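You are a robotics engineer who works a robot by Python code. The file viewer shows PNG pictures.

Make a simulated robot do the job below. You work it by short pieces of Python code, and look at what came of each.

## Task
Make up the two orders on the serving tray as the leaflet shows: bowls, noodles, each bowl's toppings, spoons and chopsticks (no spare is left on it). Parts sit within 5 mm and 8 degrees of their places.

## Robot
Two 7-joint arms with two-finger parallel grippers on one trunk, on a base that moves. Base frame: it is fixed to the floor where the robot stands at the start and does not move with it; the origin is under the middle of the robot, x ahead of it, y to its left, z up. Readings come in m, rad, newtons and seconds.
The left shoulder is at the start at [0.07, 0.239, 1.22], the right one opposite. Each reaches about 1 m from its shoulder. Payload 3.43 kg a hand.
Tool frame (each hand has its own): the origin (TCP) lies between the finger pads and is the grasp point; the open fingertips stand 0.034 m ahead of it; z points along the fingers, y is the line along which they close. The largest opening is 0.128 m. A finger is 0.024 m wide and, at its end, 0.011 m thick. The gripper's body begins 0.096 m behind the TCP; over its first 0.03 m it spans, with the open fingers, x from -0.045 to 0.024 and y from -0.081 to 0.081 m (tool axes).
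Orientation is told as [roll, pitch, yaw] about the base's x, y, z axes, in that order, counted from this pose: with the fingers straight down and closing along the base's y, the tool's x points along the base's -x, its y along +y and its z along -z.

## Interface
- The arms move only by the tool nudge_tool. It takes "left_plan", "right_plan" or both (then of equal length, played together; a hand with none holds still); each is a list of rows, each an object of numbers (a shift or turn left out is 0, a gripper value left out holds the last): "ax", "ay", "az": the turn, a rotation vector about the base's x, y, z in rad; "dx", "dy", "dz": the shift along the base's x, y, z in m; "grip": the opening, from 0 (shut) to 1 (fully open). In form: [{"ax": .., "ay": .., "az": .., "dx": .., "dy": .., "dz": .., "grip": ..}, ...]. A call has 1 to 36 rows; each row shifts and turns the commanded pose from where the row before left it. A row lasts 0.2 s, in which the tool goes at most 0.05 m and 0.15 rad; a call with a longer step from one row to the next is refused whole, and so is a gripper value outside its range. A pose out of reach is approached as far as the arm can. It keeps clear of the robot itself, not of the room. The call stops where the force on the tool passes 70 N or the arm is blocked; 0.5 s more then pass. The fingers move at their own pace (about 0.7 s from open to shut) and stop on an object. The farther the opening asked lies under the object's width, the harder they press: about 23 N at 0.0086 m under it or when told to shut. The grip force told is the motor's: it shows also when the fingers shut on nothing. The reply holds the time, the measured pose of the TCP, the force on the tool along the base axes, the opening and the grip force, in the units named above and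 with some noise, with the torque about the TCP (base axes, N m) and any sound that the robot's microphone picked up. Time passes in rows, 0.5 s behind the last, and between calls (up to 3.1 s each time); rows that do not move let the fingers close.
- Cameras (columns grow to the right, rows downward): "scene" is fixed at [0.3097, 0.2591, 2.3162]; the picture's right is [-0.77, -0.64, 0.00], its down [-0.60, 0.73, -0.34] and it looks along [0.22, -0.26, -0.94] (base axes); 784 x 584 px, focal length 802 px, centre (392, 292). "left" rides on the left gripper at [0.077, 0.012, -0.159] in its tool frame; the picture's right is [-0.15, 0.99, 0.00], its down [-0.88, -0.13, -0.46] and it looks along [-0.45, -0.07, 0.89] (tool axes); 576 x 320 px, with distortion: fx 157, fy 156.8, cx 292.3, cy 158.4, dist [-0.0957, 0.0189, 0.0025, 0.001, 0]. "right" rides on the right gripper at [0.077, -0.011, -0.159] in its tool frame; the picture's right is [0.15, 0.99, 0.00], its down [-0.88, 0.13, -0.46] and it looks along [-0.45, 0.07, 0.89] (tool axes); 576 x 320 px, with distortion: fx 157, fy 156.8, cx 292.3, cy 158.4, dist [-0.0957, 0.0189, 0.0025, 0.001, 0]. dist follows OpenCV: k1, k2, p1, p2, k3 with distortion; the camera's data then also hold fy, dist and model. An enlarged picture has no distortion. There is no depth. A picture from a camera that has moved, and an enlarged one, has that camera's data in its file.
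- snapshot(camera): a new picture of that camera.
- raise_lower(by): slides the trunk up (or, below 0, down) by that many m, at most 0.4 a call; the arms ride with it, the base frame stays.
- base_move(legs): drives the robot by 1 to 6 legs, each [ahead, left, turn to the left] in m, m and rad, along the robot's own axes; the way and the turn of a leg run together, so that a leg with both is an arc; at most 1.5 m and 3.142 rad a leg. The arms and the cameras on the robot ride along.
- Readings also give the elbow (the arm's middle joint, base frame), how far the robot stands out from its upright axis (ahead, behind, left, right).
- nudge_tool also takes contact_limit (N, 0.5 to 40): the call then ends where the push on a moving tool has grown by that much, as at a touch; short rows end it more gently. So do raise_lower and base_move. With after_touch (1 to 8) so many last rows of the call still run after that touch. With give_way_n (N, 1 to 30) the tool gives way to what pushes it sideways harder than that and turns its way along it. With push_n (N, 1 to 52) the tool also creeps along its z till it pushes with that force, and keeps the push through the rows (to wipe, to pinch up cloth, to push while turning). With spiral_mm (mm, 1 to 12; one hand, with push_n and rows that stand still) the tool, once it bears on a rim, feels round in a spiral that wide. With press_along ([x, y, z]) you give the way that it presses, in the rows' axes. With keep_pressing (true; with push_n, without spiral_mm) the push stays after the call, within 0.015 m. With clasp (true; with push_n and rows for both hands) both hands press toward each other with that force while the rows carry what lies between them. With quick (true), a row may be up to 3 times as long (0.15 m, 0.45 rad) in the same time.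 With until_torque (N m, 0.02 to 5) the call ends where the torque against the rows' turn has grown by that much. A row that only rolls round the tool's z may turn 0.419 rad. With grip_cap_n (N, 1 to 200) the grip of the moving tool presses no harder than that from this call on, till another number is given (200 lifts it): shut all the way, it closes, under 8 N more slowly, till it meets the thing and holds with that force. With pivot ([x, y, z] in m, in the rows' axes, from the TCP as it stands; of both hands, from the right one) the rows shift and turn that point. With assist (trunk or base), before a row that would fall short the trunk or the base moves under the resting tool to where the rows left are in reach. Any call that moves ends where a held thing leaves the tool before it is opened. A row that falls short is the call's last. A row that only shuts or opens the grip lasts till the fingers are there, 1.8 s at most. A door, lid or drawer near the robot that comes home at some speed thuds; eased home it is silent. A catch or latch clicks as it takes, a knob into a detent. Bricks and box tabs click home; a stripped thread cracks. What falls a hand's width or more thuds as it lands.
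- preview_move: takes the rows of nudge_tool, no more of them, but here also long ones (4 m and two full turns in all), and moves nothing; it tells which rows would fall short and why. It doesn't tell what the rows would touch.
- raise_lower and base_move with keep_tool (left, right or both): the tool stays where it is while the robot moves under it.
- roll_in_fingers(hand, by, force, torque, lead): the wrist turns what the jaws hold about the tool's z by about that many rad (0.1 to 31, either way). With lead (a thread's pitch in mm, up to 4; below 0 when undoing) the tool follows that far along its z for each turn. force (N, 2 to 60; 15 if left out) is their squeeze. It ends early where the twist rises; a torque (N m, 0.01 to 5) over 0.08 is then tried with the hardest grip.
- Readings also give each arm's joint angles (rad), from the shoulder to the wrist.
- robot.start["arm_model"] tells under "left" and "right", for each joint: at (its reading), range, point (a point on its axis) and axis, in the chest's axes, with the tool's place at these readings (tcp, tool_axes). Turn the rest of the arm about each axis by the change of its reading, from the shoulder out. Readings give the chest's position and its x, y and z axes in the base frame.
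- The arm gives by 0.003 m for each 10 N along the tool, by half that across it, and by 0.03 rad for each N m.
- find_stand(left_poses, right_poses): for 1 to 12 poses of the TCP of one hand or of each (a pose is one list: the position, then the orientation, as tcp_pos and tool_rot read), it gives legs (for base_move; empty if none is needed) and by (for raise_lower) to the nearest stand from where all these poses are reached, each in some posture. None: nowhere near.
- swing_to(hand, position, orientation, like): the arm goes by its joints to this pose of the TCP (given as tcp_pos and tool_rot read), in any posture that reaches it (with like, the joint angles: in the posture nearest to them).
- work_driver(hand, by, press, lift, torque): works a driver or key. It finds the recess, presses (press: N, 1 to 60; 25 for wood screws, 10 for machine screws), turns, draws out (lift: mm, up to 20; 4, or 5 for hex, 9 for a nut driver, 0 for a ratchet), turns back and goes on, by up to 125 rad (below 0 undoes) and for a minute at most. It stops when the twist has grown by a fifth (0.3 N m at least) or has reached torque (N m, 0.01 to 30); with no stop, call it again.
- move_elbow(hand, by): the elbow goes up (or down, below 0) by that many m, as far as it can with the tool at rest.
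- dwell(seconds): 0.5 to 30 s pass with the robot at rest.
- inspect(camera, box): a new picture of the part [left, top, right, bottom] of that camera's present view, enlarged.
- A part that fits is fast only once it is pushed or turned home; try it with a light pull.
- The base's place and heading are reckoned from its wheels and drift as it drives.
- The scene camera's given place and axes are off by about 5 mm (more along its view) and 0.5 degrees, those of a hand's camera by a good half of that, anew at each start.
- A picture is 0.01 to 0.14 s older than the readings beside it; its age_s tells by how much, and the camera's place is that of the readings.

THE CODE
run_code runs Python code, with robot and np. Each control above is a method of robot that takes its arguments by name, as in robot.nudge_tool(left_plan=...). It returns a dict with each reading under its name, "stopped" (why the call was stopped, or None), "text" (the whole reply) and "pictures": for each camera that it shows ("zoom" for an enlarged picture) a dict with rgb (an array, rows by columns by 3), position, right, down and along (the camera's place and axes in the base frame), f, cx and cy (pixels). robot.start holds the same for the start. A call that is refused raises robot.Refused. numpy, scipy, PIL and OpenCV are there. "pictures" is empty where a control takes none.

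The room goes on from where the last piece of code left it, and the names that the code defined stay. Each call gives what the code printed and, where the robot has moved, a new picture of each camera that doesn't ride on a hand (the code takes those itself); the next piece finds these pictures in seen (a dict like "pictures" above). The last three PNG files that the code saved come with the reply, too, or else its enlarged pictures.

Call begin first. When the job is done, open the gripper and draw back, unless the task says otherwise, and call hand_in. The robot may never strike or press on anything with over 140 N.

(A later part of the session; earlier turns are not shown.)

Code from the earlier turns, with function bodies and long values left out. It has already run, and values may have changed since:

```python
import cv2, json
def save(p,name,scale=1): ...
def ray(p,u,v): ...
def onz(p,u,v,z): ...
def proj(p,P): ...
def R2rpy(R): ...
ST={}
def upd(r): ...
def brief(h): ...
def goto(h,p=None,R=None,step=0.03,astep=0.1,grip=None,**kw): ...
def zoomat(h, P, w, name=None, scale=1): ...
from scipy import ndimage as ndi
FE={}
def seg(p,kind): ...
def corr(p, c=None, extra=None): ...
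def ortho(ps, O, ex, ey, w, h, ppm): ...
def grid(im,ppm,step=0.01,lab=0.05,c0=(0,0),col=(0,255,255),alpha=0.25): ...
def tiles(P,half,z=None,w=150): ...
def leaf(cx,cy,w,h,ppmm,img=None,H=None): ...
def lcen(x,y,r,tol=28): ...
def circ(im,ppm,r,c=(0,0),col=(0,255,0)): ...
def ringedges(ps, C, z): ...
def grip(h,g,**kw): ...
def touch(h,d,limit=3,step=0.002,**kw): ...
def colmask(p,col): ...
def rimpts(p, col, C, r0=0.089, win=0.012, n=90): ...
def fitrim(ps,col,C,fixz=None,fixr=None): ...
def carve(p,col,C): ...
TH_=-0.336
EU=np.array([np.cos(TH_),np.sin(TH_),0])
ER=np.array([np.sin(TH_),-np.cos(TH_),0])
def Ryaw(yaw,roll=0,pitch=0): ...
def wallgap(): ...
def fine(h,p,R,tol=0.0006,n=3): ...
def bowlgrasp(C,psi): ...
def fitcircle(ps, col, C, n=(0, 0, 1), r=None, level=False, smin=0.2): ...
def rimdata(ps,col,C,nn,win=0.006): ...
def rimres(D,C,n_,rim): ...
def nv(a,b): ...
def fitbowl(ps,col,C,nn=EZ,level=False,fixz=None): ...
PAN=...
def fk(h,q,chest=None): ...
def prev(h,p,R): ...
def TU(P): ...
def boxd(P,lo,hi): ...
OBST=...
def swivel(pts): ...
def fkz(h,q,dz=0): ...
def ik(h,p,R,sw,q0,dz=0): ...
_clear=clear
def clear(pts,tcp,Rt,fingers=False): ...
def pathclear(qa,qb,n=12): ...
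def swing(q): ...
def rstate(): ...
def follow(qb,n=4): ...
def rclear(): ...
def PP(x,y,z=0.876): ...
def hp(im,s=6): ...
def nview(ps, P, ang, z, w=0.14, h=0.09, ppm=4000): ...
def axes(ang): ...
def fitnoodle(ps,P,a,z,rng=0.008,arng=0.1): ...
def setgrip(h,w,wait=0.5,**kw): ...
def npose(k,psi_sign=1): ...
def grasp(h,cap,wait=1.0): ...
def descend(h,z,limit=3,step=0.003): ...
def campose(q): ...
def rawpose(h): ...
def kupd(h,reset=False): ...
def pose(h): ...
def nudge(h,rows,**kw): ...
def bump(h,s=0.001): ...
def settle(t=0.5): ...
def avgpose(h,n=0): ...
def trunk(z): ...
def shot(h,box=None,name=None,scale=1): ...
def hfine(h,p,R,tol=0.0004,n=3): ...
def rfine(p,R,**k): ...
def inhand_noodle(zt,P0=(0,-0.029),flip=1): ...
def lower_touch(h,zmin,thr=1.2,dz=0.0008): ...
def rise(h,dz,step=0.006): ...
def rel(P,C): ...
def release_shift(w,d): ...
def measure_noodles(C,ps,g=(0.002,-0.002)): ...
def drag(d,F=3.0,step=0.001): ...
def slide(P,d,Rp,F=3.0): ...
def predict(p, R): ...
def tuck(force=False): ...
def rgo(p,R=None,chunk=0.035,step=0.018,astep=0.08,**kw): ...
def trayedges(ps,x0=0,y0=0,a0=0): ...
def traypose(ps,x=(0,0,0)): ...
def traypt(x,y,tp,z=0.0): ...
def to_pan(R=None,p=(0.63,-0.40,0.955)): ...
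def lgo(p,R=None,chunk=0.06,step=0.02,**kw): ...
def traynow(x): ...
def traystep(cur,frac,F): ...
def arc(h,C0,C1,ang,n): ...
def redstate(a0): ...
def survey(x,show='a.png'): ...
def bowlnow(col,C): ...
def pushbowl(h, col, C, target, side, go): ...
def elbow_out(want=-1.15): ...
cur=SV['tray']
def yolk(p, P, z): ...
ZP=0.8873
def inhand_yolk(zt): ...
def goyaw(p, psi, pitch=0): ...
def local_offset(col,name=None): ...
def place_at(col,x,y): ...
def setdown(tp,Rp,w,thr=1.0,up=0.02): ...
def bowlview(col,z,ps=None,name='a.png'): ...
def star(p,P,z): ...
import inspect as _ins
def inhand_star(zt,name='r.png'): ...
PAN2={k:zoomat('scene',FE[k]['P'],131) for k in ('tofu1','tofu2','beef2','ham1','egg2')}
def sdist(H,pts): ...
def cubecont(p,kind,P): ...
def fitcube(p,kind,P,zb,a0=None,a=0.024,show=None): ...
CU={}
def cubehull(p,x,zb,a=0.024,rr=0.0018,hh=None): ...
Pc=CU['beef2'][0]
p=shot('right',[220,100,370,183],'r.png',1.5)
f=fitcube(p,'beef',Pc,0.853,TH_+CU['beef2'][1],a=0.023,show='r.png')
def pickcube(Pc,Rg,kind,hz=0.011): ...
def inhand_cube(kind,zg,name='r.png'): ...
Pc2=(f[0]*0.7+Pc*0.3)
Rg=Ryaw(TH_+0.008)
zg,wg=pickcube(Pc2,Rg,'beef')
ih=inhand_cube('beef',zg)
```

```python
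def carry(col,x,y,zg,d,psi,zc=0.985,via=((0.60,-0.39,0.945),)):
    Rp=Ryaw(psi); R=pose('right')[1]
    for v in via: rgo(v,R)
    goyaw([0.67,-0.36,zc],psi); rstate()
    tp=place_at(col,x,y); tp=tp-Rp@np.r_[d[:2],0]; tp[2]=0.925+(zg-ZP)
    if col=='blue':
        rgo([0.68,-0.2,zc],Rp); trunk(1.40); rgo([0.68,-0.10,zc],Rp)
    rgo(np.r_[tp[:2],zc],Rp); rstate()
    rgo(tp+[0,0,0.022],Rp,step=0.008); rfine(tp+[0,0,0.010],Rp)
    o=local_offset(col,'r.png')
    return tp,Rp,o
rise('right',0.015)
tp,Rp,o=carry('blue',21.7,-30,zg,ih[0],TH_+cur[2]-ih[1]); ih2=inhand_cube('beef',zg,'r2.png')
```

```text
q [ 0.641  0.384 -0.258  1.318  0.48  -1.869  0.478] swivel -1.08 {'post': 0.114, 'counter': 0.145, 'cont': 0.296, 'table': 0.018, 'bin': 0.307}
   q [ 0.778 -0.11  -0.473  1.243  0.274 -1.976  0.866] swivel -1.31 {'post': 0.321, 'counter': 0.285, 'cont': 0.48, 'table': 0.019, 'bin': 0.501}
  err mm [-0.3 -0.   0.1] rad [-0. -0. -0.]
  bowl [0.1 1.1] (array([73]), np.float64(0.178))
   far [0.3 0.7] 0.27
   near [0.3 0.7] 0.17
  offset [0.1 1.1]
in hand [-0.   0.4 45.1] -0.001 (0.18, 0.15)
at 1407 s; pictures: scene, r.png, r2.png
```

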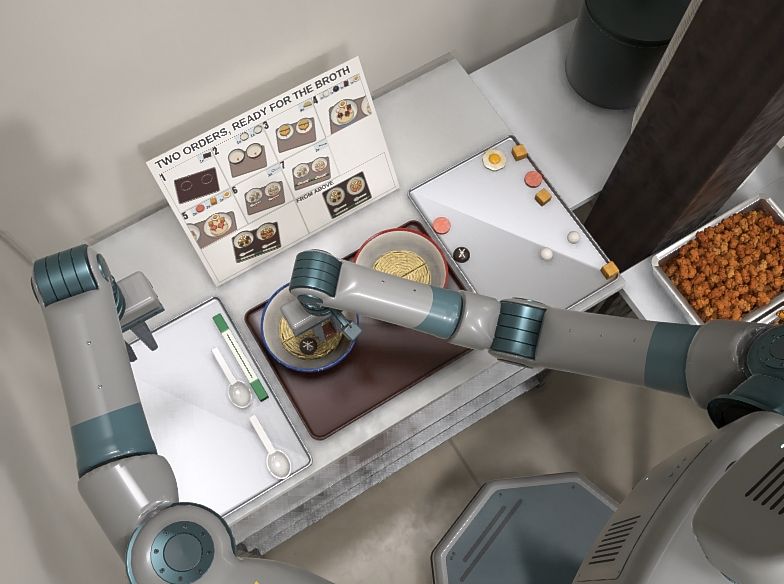

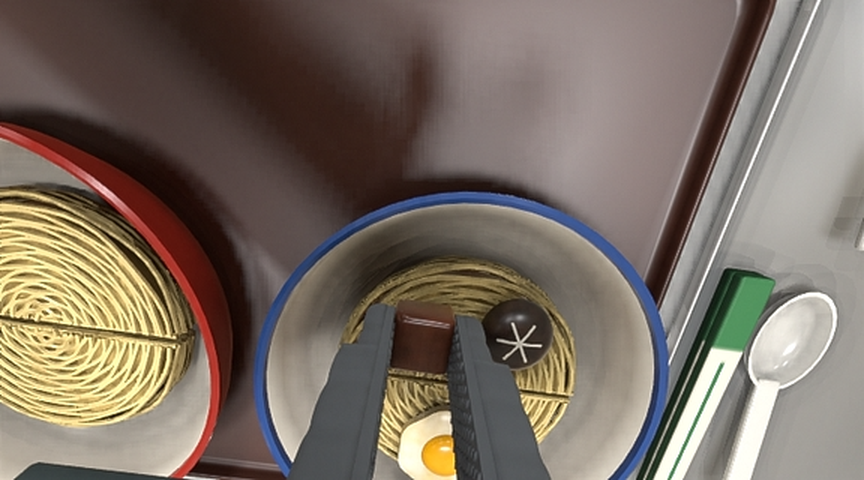

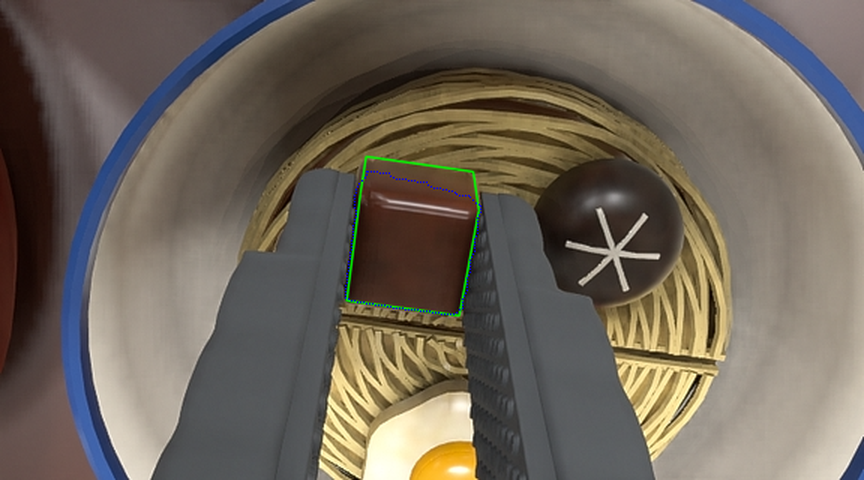

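```python
setdown(tp+o*0.8,Rp,wg+0.006)
shot('right',[170,50,420,189],'r.png',1.5)
rise('right',0.025)
pb=zoomat('scene',[0.455,-0.45,0.8655],131,'b.png',1)
print(fitcube(zoomat('scene',FE['beef1']['P'],131,'a.png'),'beefd',FE['beef1']['P'],0.853))
```

```text
err mm [ 0.3 -0.   0.2] rad [ 0.    -0.001 -0.001]
   z 0.9368 F 0.0   z 0.9364 F 0.0   z 0.9359 F 0.1   z 0.9353 F -0.9   z 0.9348 F 0.8   z 0.9346 F 3.2
(array([ 0.4209, -0.2657,  0.853 ]), 0.774, 34.52, 3.73)
at 1427 s; pictures: scene, r.png, b.png, a.png
```

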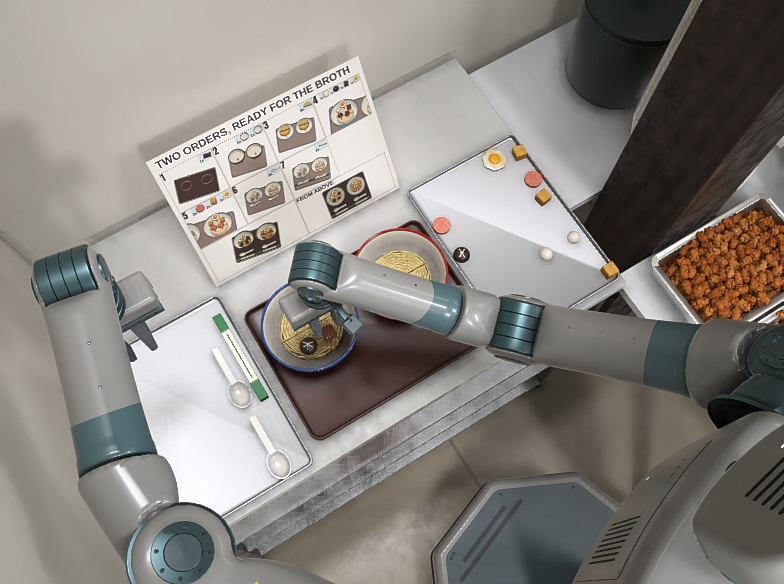

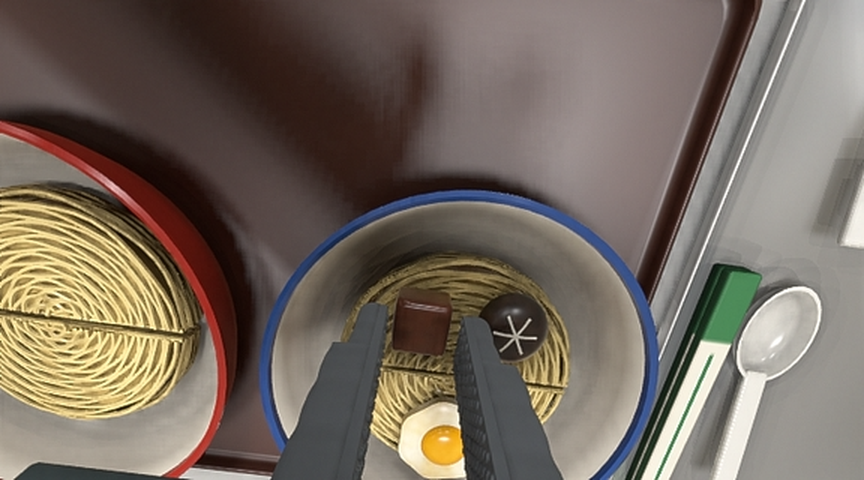

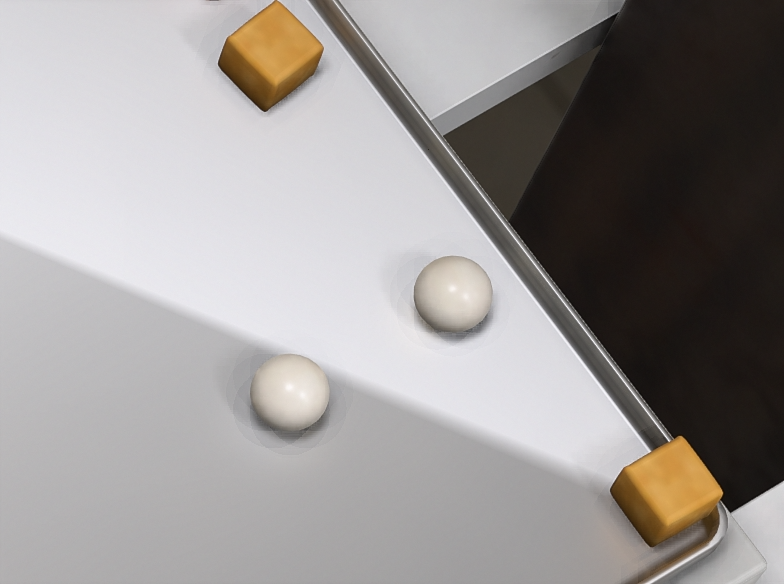

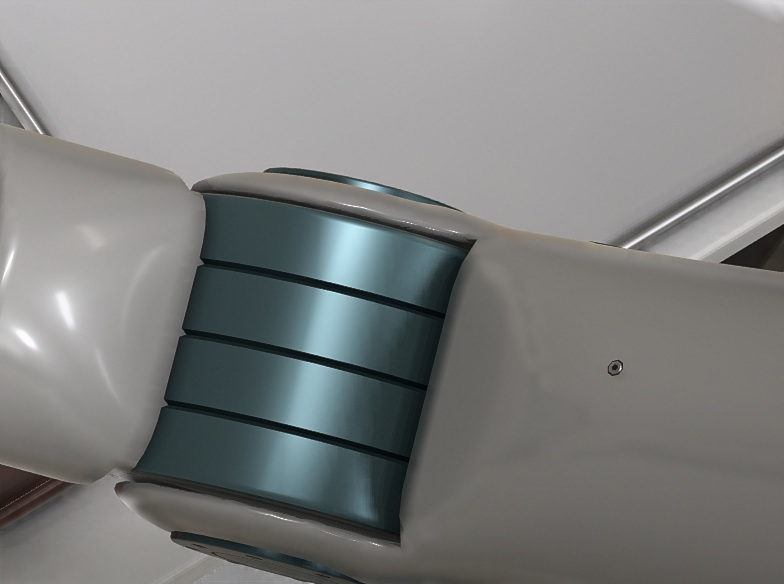

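```python
Rg=Ryaw(TH_+CU['beef1'][1]); to_pan(Rg,(0.62,-0.39,0.95)); trunk(1.455)
bowlview('blue',0.905)
f=fitcube(zoomat('scene',FE['beef1']['P'],131),'beefd',FE['beef1']['P'],0.853); print(f,CU['beef1'])
setgrip('right',0.034)
Pc=CU['beef1'][0]
rgo([0.55,-0.36,0.93],Rg); rstate(); rgo([0.48,-0.32,0.922],Rg); rstate()
rgo(np.r_[Pc[:2],0.918],Rg); rstate(); rfine(np.r_[Pc[:2],0.918],Rg)
p=shot('right',[220,100,370,183],'r.png',1.5); f=fitcube(p,'beef',Pc,0.853,TH_+CU['beef1'][1],a=0.0235,show='r.png'); print(f,rel(f[0],Pc))
```

```text
q [ 0.606  0.386 -0.3    1.44   0.518 -1.92   0.422] swivel -1.05 {'post': 0.112, 'counter': 0.123, 'cont': 0.286, 'table': 0.013, 'bin': 0.31}
   q [ 0.492  0.374 -0.096  1.461  0.4   -1.92   0.08 ] swivel -1.16 {'post': 0.109, 'counter': 0.094, 'cont': 0.269, 'table': -0.015, 'bin': 0.295}
(array([ 0.4096, -0.2805,  0.853 ]), 0.307, -0.09, 0.21) (array([ 0.4093, -0.2805,  0.853 ]), 0.309, -0.04, 0.2)
   q [ 0.298  0.353 -0.082  1.667  0.386 -1.927  0.138] swivel -1.15 {'post': 0.131, 'counter': 0.067, 'cont': 0.251, 'table': -0.015, 'bin': 0.303}
   q [ 0.138  0.319 -0.094  1.887  0.347 -1.97   0.227] swivel -1.16 {'post': 0.175, 'counter': 0.044, 'cont': 0.243, 'table': -0.015, 'bin': 0.337}
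   q [-0.017  0.281 -0.12   2.08   0.312 -2.004  0.295] swivel -1.19 {'post': 0.219, 'counter': 0.029, 'cont': 0.238, 'table': -0.015, 'bin': 0.383}
  err mm [-0.2 -0.3  0. ] rad [0.    0.002 0.002]
(array([ 0.4106, -0.2806,  0.853 ]), 0.304, 0.3, 0.23) [-0.3  1.2]
at 1454 s; pictures: scene, a.png, r.png
```

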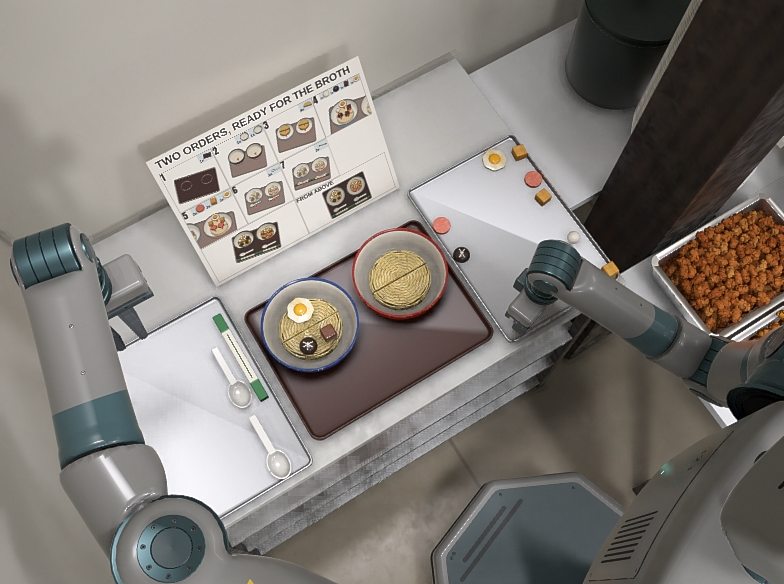

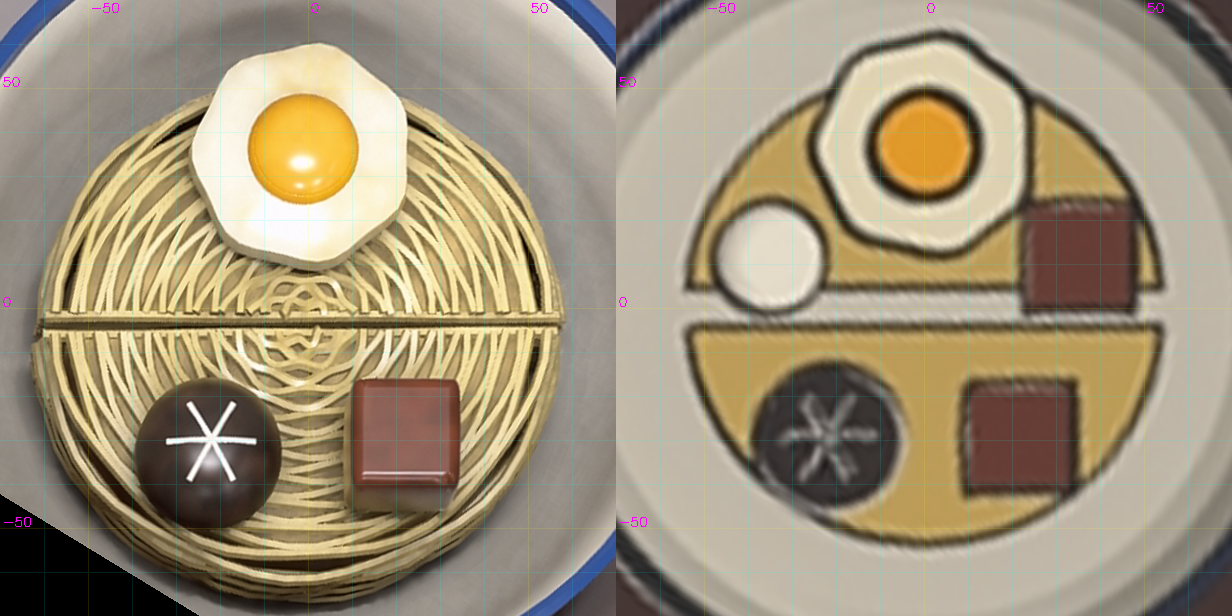

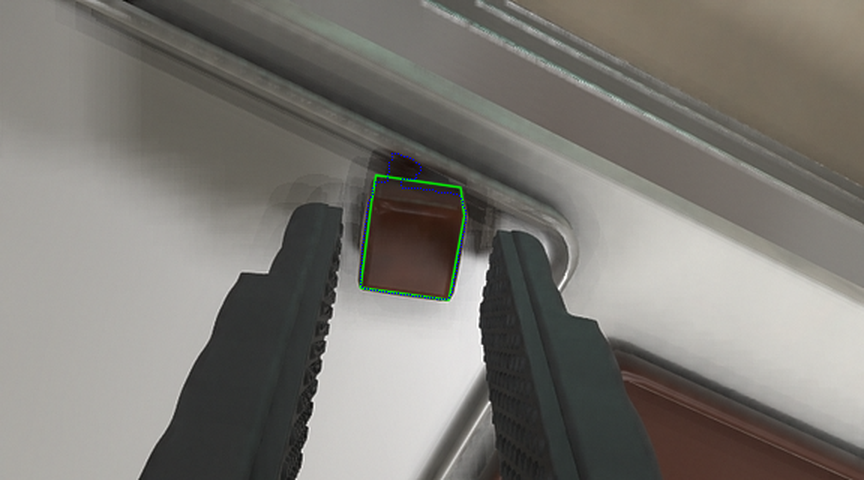

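```python
upd(robot.move_elbow(hand='right',by=0.02)); bump('right'); rstate()
Pc2=(f[0]*0.7+Pc*0.3)
zg,wg=pickcube(Pc2,Rg,'beef',0.012); rstate(); ih=inhand_cube('beef',zg)
```

```text
q [ 0.002  0.396 -0.234  2.08   0.412 -1.944  0.445] swivel -1.04 {'post': 0.19, 'counter': 0.03, 'cont': 0.2, 'table': -0.015, 'bin': 0.384}
  err mm [ 0.2 -0.   0.1] rad [ 0.002  0.001 -0.002]
  err mm [ 0.3 -0.2 -0.2] rad [0.001 0.    0.001]
  grip 0.0233 6.4 [-0.7, 0.2, 0.1]
right t 1463.8 pos [ 0.4098 -0.2803  0.9109] rot [ 0.003  0.005 -0.032] F [-0.5, 0.4, 0.1] T [0.0, 0.0, 0.02] open 0.0233 gf 6.8 
   elbow [0.1148, -0.4324, 1.0727] q [0.033, 0.49, -0.333, 2.059, 0.503, -1.881, 0.555] stop None
   q [ 0.033  0.49  -0.333  2.059  0.503 -1.881  0.555] swivel -0.91 {'post': 0.159, 'counter': 0.044, 'cont': 0.173, 'table': -0.015, 'bin': 0.383}
in hand [-1.4  0.4 46.6] 0.016 (0.09, 0.15)
at 1464 s; pictures: scene, r.png
```

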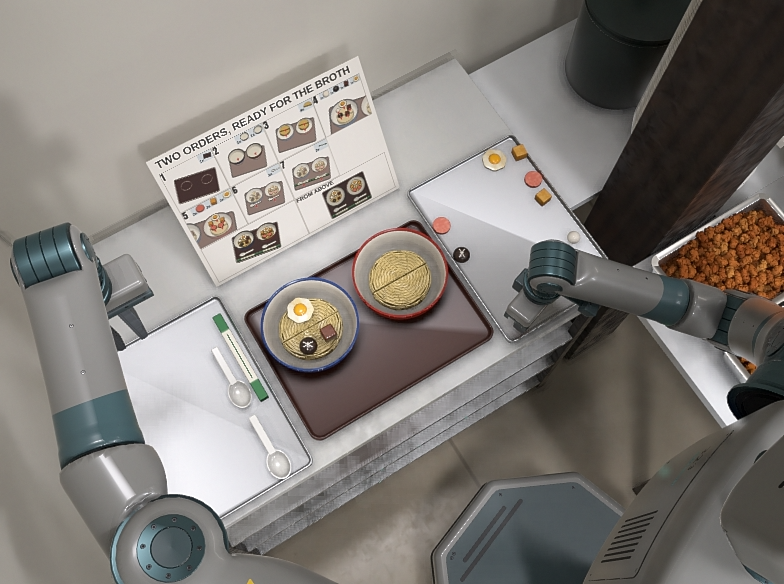

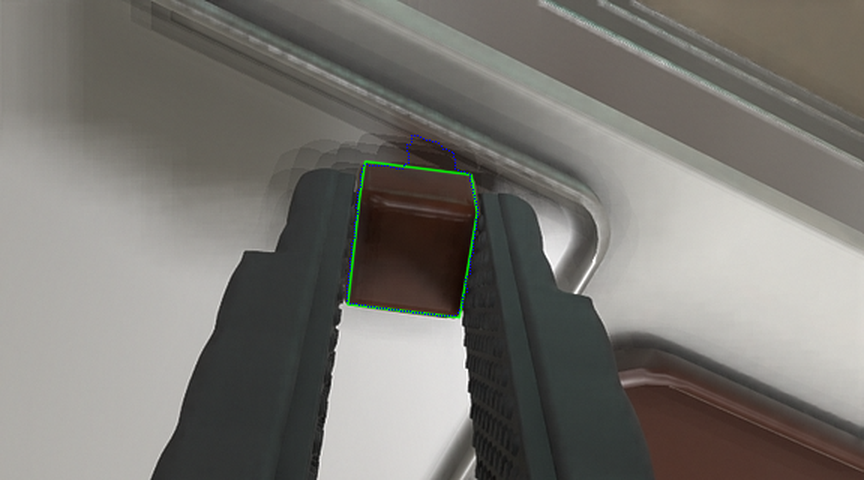

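```python
rise('right',0.008)
tp,Rp,o=carry('blue',35.2,11.4,zg,ih[0],TH_+cur[2]-ih[1]*0.5,via=((0.48,-0.33,0.922),(0.55,-0.375,0.932),(0.60,-0.39,0.945))); ih2=inhand_cube('beef',zg,'r2.png')
```

```text
q [ 0.623  0.304 -0.133  1.312  0.339 -1.902  0.391] swivel -1.22 {'post': 0.143, 'counter': 0.152, 'cont': 0.32, 'table': 0.018, 'bin': 0.333}
   q [ 0.843 -0.073 -0.461  1.134  0.319 -1.915  0.819] swivel -1.27 {'post': 0.313, 'counter': 0.287, 'cont': 0.48, 'table': 0.017, 'bin': 0.484}
  err mm [-0.1 -0.1 -0. ] rad [ 0.     0.001 -0.002]
  bowl [-0.   1.8] (array([99]), np.float64(0.098))
   far [0.3 1. ] 0.32
   near [0.3 1.3] 0.44
  offset [-0.   1.8]
in hand [-1.2  0.4 46.6] 0.0 (0.23, 0.16)
at 1494 s; pictures: scene, r.png, r2.png
```

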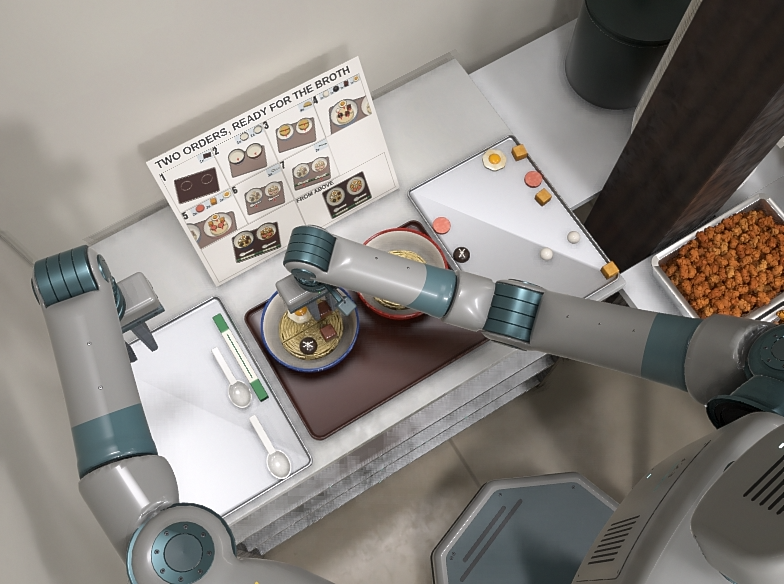

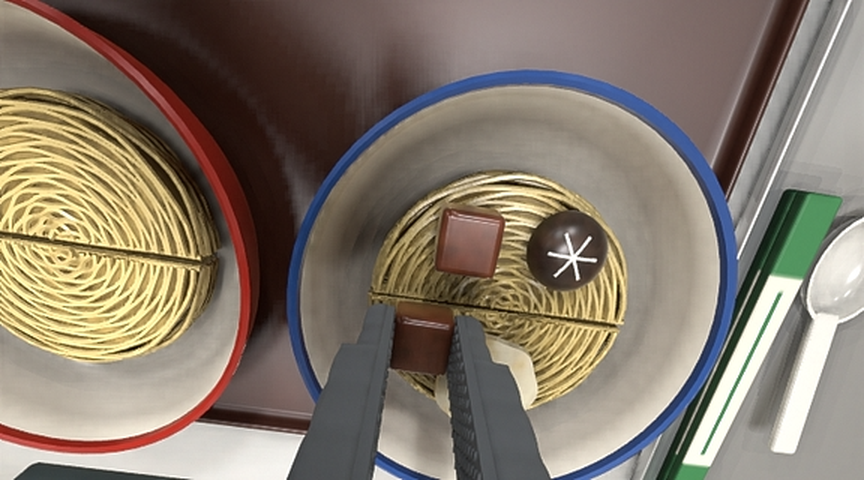

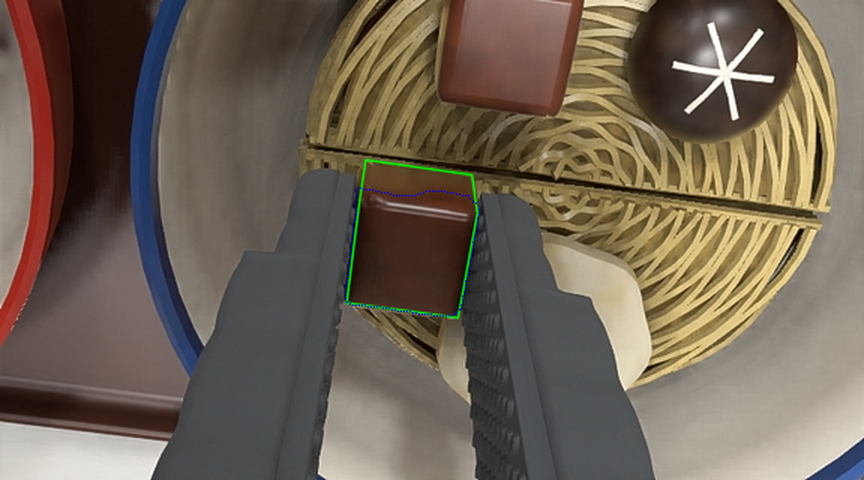

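```python
setdown(tp+o*0.7+ER*0.0003,Rp,wg+0.006)
shot('right',[170,50,420,189],'r.png',1.5)
rise('right',0.025)
def fitball(p,P,r=0.0125,show=None,rng=0.004):
    # outline of a ball by radial edges; returns its centre on the plane of P
    q=corr(p); g=cv2.GaussianBlur(p['rgb'].astype(np.float32),(0,0),1.0); P=np.array(P,float)
    aa=np.linspace(0,2*np.pi,72,endpoint=False)
    def ring(C,rr):
        v=C-q['position']; v/=np.linalg.norm(v); e1=np.cross(v,q['down']); e1/=np.linalg.norm(e1); e2=np.cross(v,e1)
        return proj(q,C+rr*(np.cos(aa)[:,None]*e1+np.sin(aa)[:,None]*e2))-0.5
    def samp(uv): return np.stack([ndi.map_coordinates(g[...,k],[uv[:,1],uv[:,0]],order=1) for k in range(3)],1)
    def sc(x):
        C=P+np.r_[x[0],x[1],0]/1000; rr=x[2]/1000
        return -np.minimum(np.linalg.norm(samp(ring(C,rr+0.0004))-samp(ring(C,rr-0.0004)),axis=1),35).mean()
    R_=np.arange(-rng*1000,rng*1000+.01,0.5)
    b=min(((sc([a,c,r*1000]),[a,c,r*1000]) for a in R_ for c in R_),key=lambda v:v[0])
    from scipy.optimize import minimize
    x=minimize(sc,b[1],method='Nelder-Mead',options=dict(initial_simplex=np.array(b[1])+np.r_[np.zeros((1,3)),np.eye(3)*0.3])).x; C=P+np.r_[x[0],x[1],0]/1000
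    if show:
        im=p['rgb'].copy()
        for u in ring(C,x[2]/1000): cv2.circle(im,(int(round(u[0])),int(round(u[1]))),0,(0,255,0),-1)
        save(im,show,1.5)
    return C,round(x[2],2),round(-sc(x),1)
B1=fitball(pb,onz(corr(pb),290,393,0.8655),show='b.png'); print(B1)
```

```text
err mm [-0.1 -0.1  0.1] rad [-0.002 -0.001  0.001]
   z 0.9384 F 1.3
(array([ 0.4608, -0.427 ,  0.8655]), np.float64(12.28), np.float32(29.4))
at 1505 s; pictures: scene, r.png, b.png
```

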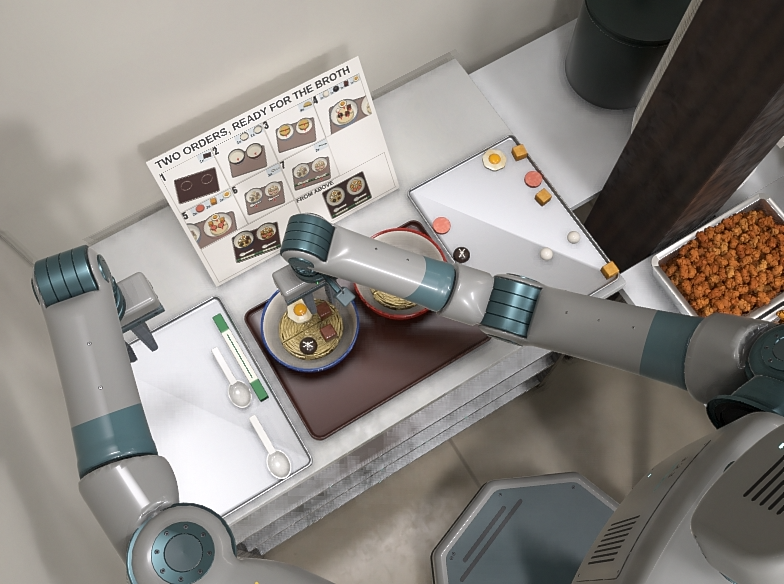

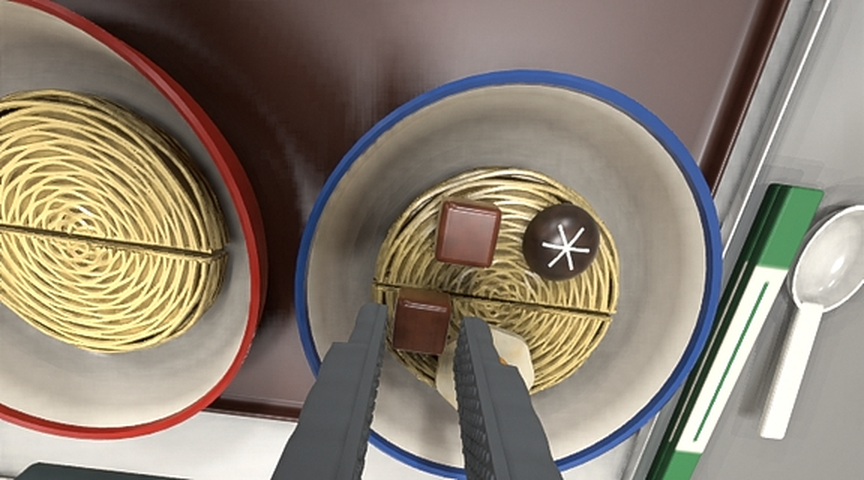

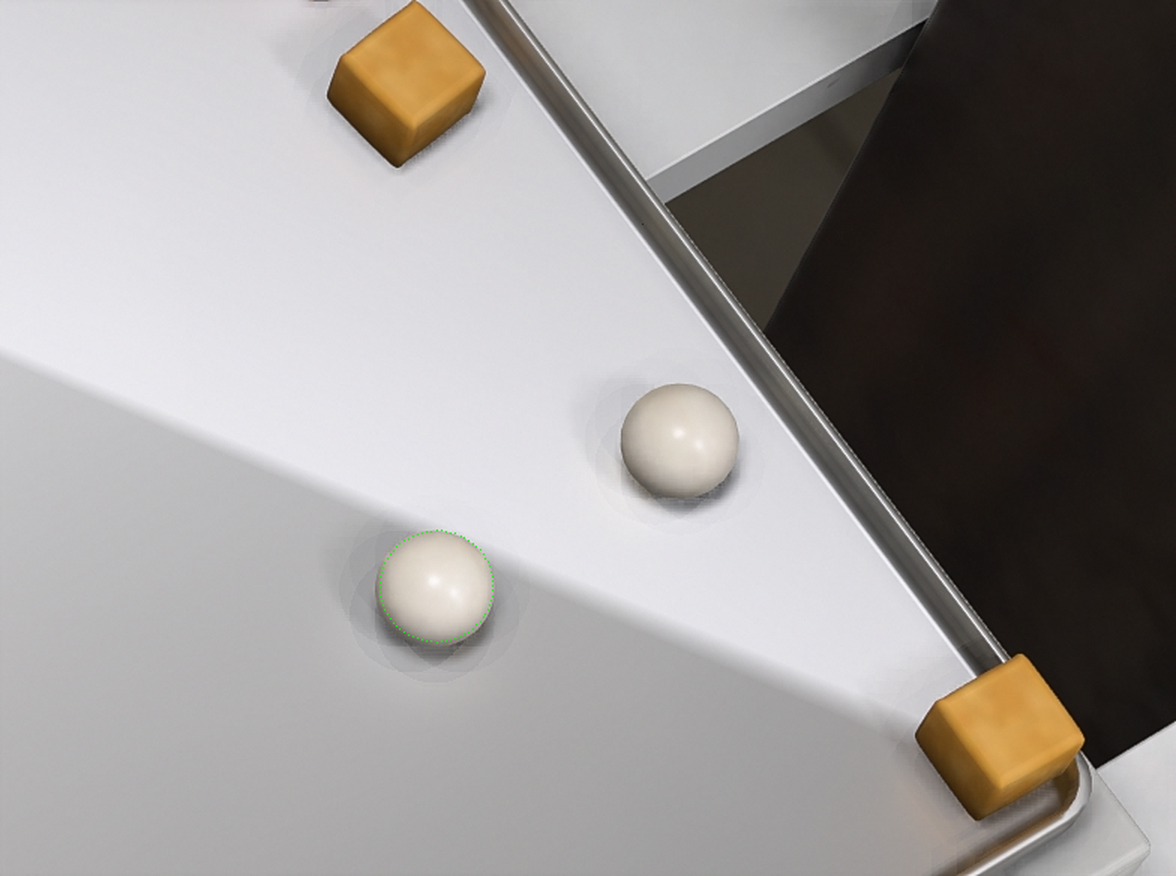

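```python
def lower_touch(h,zmin,thr=1.2,dz=0.0008):
    settle(3); F0=ST[h+'_ft_force'][2]
    while pose(h)[0][2]>zmin:
        nudge(h,[dict(dz=-dz)]); settle(1.5); F=ST[h+'_ft_force'][2]; print('   z %.4f F %.1f'%(pose(h)[0][2],F-F0),end='')
        if F-F0>thr:
            settle(3); F=ST[h+'_ft_force'][2]; print(' (%.1f)'%(F-F0),end='')
            if F-F0>thr*0.8: break
    print()
Rg=Ryaw(TH_); to_pan(Rg,(0.62,-0.39,0.95)); trunk(1.455)
pz=zoomat('scene',place_at('blue',0,0)+[0,0,0.9],125); bowlview('blue',0.9145,pz)
for x,y in((21.7,-30),(35.2,11.4)):
    P=place_at('blue',x,y); f=fitcube(pz,'beef',P,0.8905,TH_,a=0.0235); print(rel(f[0],P),f[1:])
setgrip('right',0.038)
Pc=B1[0]
rgo([0.55,-0.40,0.93],Rg); rstate(); rgo(np.r_[Pc[:2],0.92],Rg); rstate(); rfine(np.r_[Pc[:2],0.918],Rg)
p=shot('right',[220,100,370,183]); f=fitball(p,Pc,show='r.png'); print(f,rel(f[0],Pc))
```

```text
q [ 0.609  0.374 -0.281  1.443  0.496 -1.941  0.567] swivel -1.07 {'post': 0.118, 'counter': 0.125, 'cont': 0.292, 'table': 0.017, 'bin': 0.314}
   q [ 0.506  0.463 -0.22   1.461  0.538 -1.868  0.496] swivel -1.01 {'post': 0.079, 'counter': 0.095, 'cont': 0.243, 'table': -0.015, 'bin': 0.292}
[0.7 0.4] (0.015, -0.67, 0.18)
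[1.  1.4] (0.006, -0.7, 0.18)
   q [ 0.309  0.515 -0.178  1.637  0.56  -1.836  0.527] swivel -0.93 {'post': 0.08, 'counter': 0.077, 'cont': 0.198, 'table': -0.015, 'bin': 0.264}
   q [ 0.07   0.592 -0.07   1.843  0.609 -1.824  0.553] swivel -0.82 {'post': 0.081, 'counter': 0.071, 'cont': 0.139, 'table': -0.015, 'bin': 0.237}
  err mm [ 0.3 -0.1  0.1] rad [-0.002 -0.001 -0.001]
(array([ 0.4622, -0.4256,  0.8655]), np.float64(12.83), np.float32(29.4)) [-1.8  0.8]
at 1529 s; pictures: scene, a.png, r.png
```

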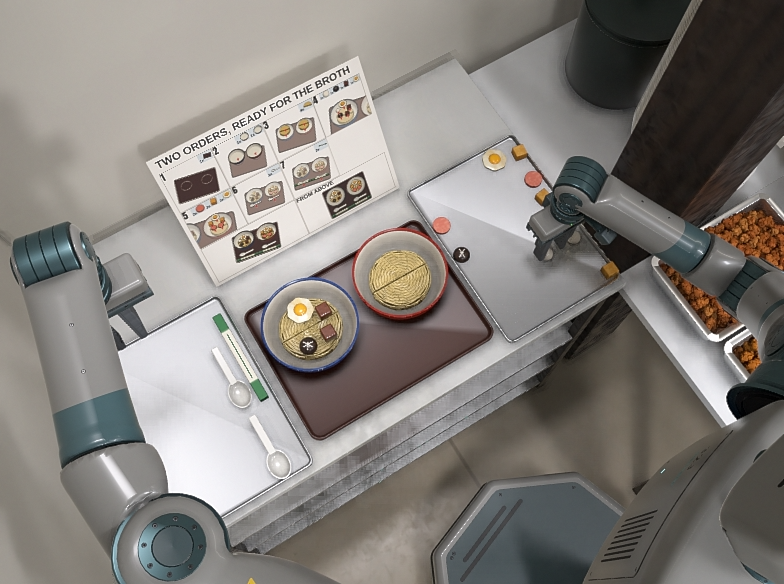

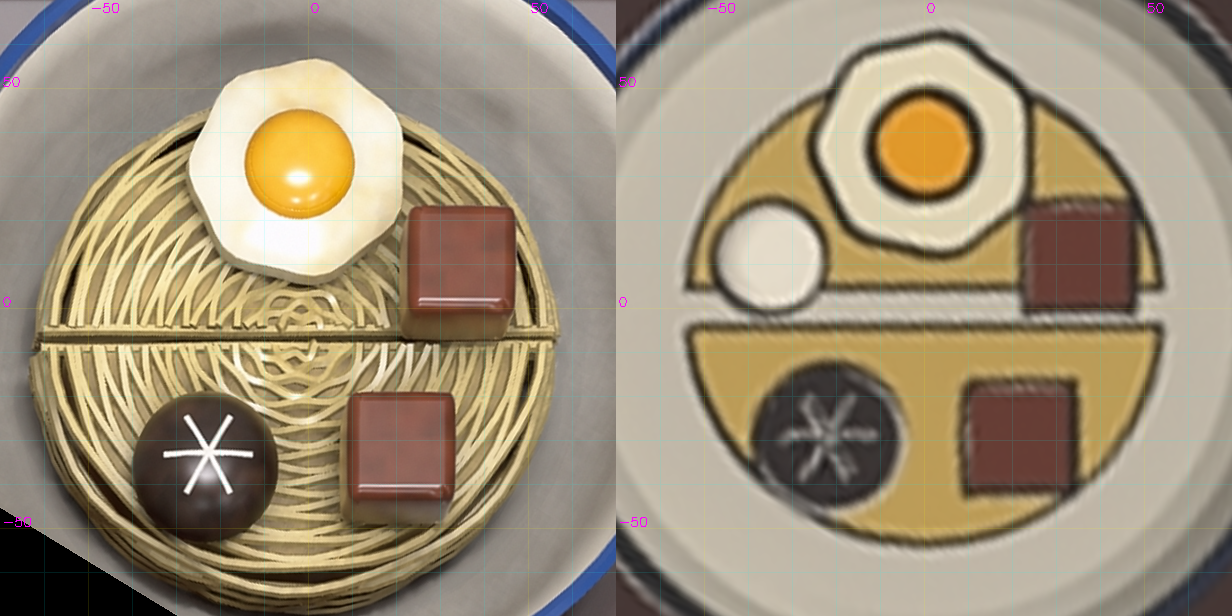

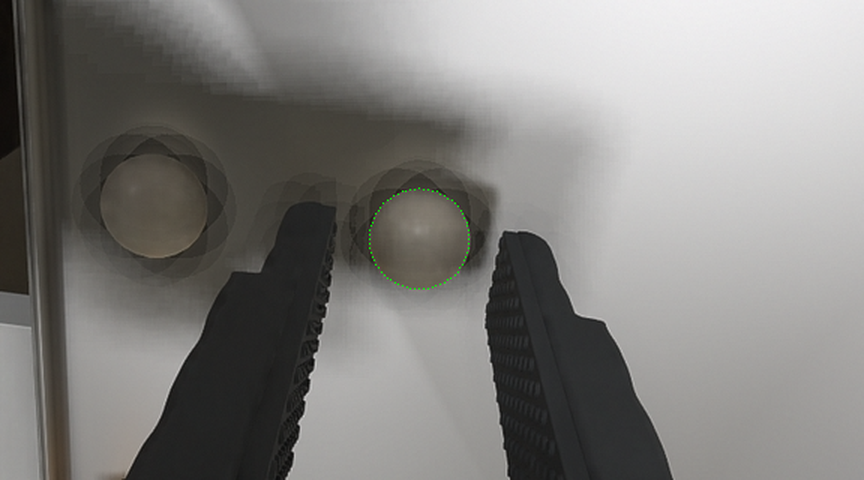

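```python
Pc2=f[0]*0.8+Pc*0.2
zg,wg=pickcube(Pc2,Rg,'ball',0.006); rstate()
def inhand_ball(zg,name='r.png'):
    p=shot('right',[230,110,360,182],None); t,R=p['tcp'],p['R']; P=t+R@[0,0,zg-0.8655]
    f=fitball(p,P,0.0127,show=name); d=R.T@(f[0]-t); print('in hand',np.round(d*1000,1),f[1:]); return d
ih=inhand_ball(zg)
```

```text
err mm [-0.  -0.1  0.3] rad [-0.001 -0.001 -0.   ]
  err mm [-0.2  0.2  0. ] rad [-0.002 -0.002 -0.001]
  grip 0.0252 6.1 [-1.0, 0.0, -0.4]
right t 1535.7 pos [ 0.4621 -0.426   0.9051] rot [ 0.     0.004 -0.334] F [-0.6, 0.6, -0.6] T [-0.04, 0.03, 0.0] open 0.0252 gf 6.3 
   elbow [0.127, -0.4751, 1.0999] q [0.068, 0.585, -0.08, 1.803, 0.604, -1.785, 0.532] stop None
   q [ 0.068  0.585 -0.08   1.803  0.604 -1.785  0.532] swivel -0.82 {'post': 0.082, 'counter': 0.069, 'cont': 0.141, 'table': -0.015, 'bin': 0.236}
in hand [ 0.8  0.6 27.6] (np.float64(12.69), np.float32(27.3))
at 1536 s; pictures: scene, r.png
```

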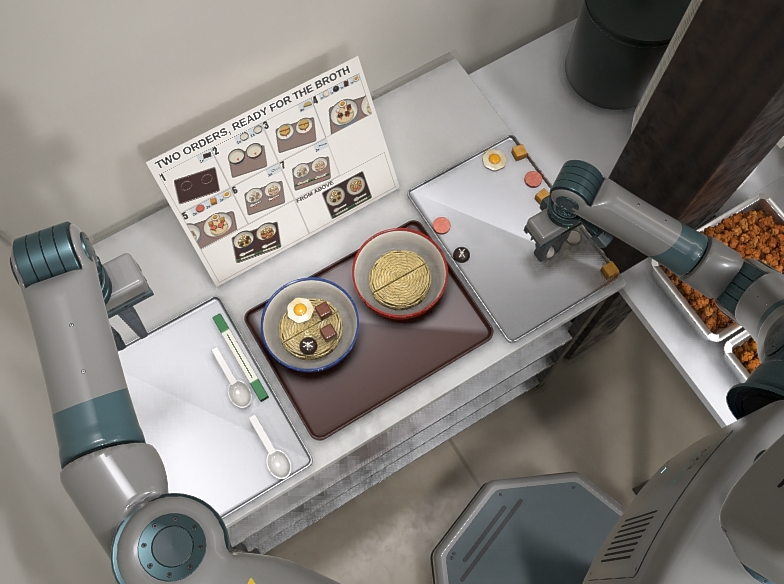

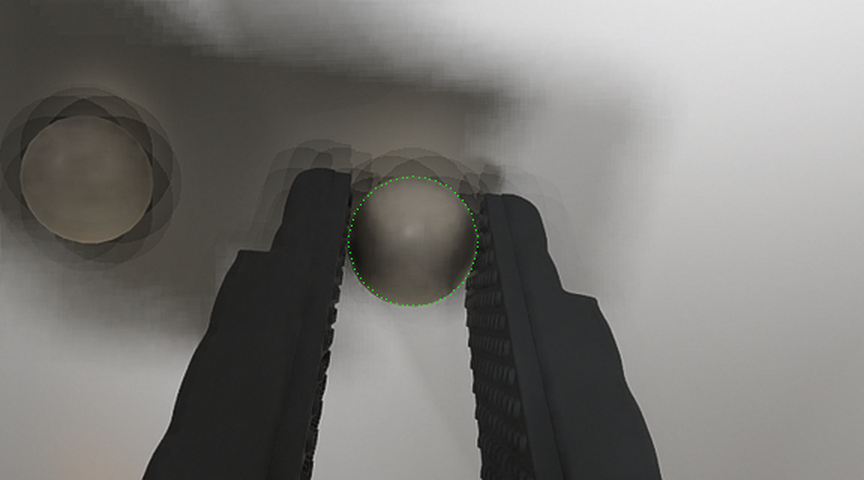

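```python
rise('right',0.012)
tp,Rp,o=carry('blue',-35.2,11.4,zg,ih,TH_-0.58,via=((0.53,-0.39,0.925),(0.60,-0.38,0.945))); ih2=inhand_ball(zg,'r2.png')
```

```text
q [ 0.616  0.202  0.035  1.318  0.159 -1.936  0.827] swivel -1.41 {'post': 0.18, 'counter': 0.166, 'cont': 0.353, 'table': 0.019, 'bin': 0.346}
   q [ 0.963 -0.215 -0.452  0.826  0.26  -1.773  1.403] swivel -1.31 {'post': 0.336, 'counter': 0.367, 'cont': 0.489, 'table': 0.019, 'bin': 0.541}
  err mm [ 0.3  0.1 -0.2] rad [-0.001  0.001  0.   ]
  bowl [1.  1.2] (array([60]), np.float64(0.398))
   far [-0.1 -5.7] 0.08
   near [0.6 1.3] 0.36
  offset [1.  1.2]
in hand [ 1.1  0.6 27.6] (np.float64(12.86), np.float32(28.3))
at 1568 s; pictures: scene, r.png, r2.png
```

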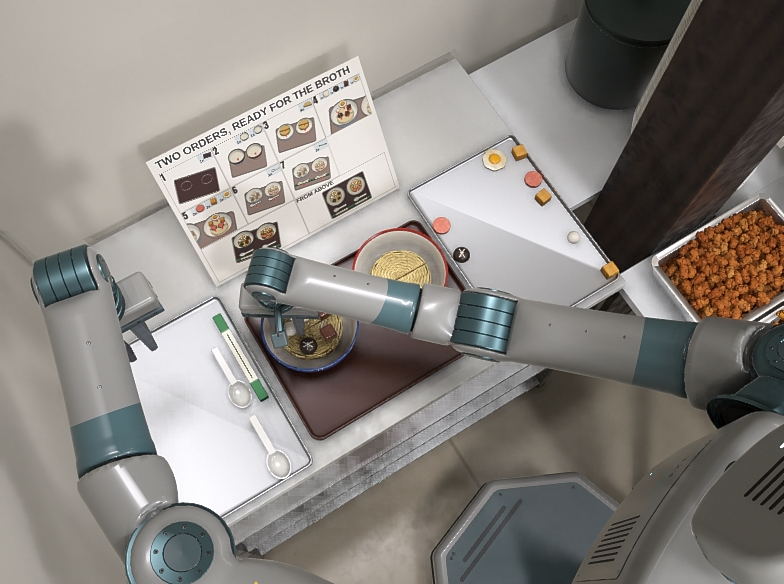

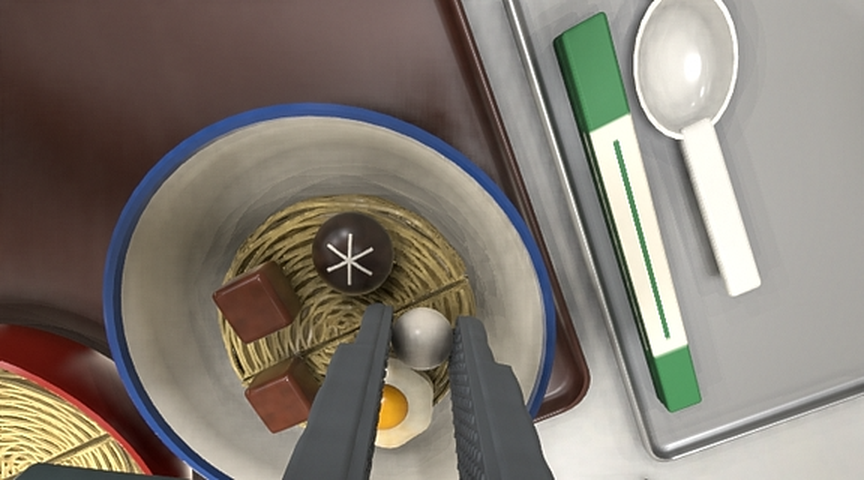

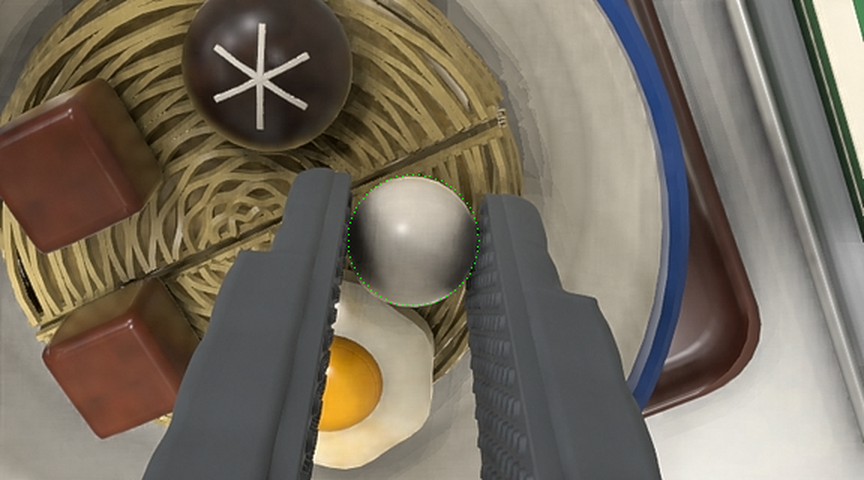

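```python
t2=tp+o*0.7
goto('right',t2+[0,0,0.004],Rp,step=0.002); rfine(t2+[0,0,0.0018],Rp,n=2)
lower_touch('right',t2[2]-0.002,1.0,0.0005); print(t2)
setgrip('right',wg+0.006,1.0)
for i in range(3):
    inhand_ball(pose('right')[0][2]-0.903+0.8655,'r.png'); settle(1.5)
```

```text
err mm [0.1 0.1 0. ] rad [0. 0. 0.]
   z 0.9319 F 1.2 (0.0)   z 0.9315 F 0.6   z 0.9310 F 1.6 (1.2)
[0.7343 0.016  0.9308]
in hand [ 1.5 -0.3 28.2] (np.float64(12.87), np.float32(31.7))
in hand [ 1.5 -0.3 28.2] (np.float64(12.85), np.float32(31.8))
in hand [ 1.5 -0.2 28.2] (np.float64(12.87), np.float32(31.8))
at 1591 s; pictures: scene, r.png
```

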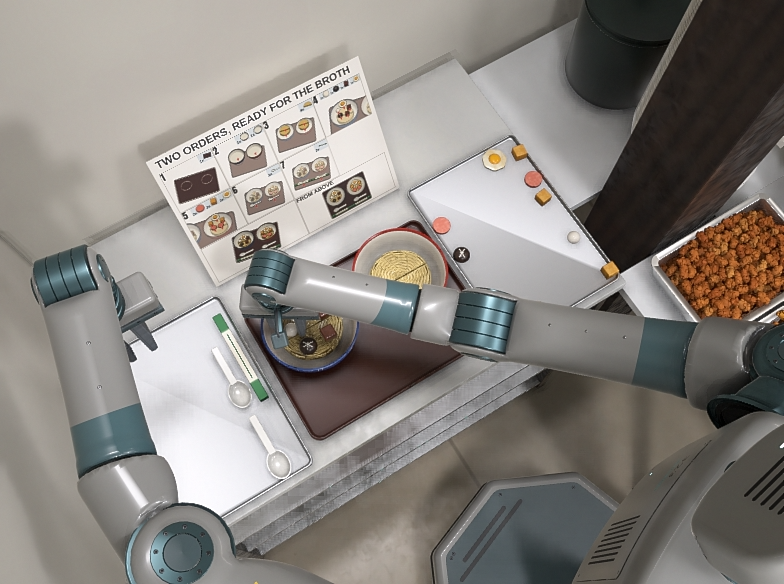

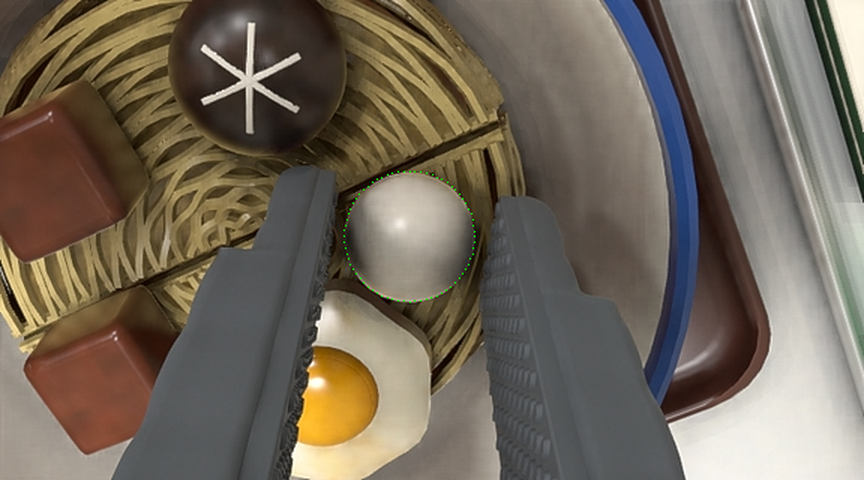

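```python
p=shot('right',[230,110,360,182]); q=corr(p)
for u,v in((332,170),(290,168),(256,247),(220,248),(498,197),(540,200),(566,292),(600,297),(160,380),(118,478)):
    o_,d_=ray(q,u/1.5,v/1.5); o_=p['R'].T@(o_-p['tcp']); d_=p['R'].T@d_; print((u,v),np.round((o_+d_*(0.012-o_[0])/d_[0])*1000,1))
print(ST['right_opening'])
rise('right',0.024,0.003); rise('right',0.03)
pe=zoomat('scene',[0.635,-0.55,0.86],131)
save(grid(ortho(pe,[0.635,-0.55,0.86],ER,EU,0.16,0.16,5500),5500,alpha=0.15),'b.png')
Rg=Ryaw(TH_); to_pan(Rg,(0.64,-0.41,0.955)); trunk(1.455)
pz=zoomat('scene',place_at('blue',0,0)+[0,0,0.9],125); bowlview('blue',0.903,pz)
P=place_at('blue',-35.2,11.4)+[0,0,0.903]; f=fitball(pz,P); print(rel(f[0],P),f[1:])
```

```text
(332, 170) [ 12.  -17.   31.1]
(290, 168) [ 12.  -25.   28.8]
(256, 247) [ 12.  -25.8 -10.5]
(220, 248) [ 12.  -31.1 -12.7]
(498, 197) [12.  15.6 28.9]
(540, 200) [12.  24.1 30.5]
(566, 292) [ 12.   23.8 -11.7]
(600, 297) [ 12.   29.3 -11.9]
(160, 380) [ 12.  -31.1 -53.3]
(118, 478) [ 12.  -30.9 -73. ]
0.031
   q [ 0.621  0.41  -0.339  1.44   0.557 -1.916  0.901] swivel -1.01 {'post': 0.104, 'counter': 0.127, 'cont': 0.282, 'table': 0.019, 'bin': 0.303}
   q [ 0.553  0.433 -0.162  1.361  0.471 -1.864  0.393] swivel -1.08 {'post': 0.088, 'counter': 0.108, 'cont': 0.258, 'table': -0.011, 'bin': 0.278}
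[ 0.4 -0.1] (np.float64(12.63), np.float32(34.9))
at 1615 s; pictures: scene, b.png, a.png
```

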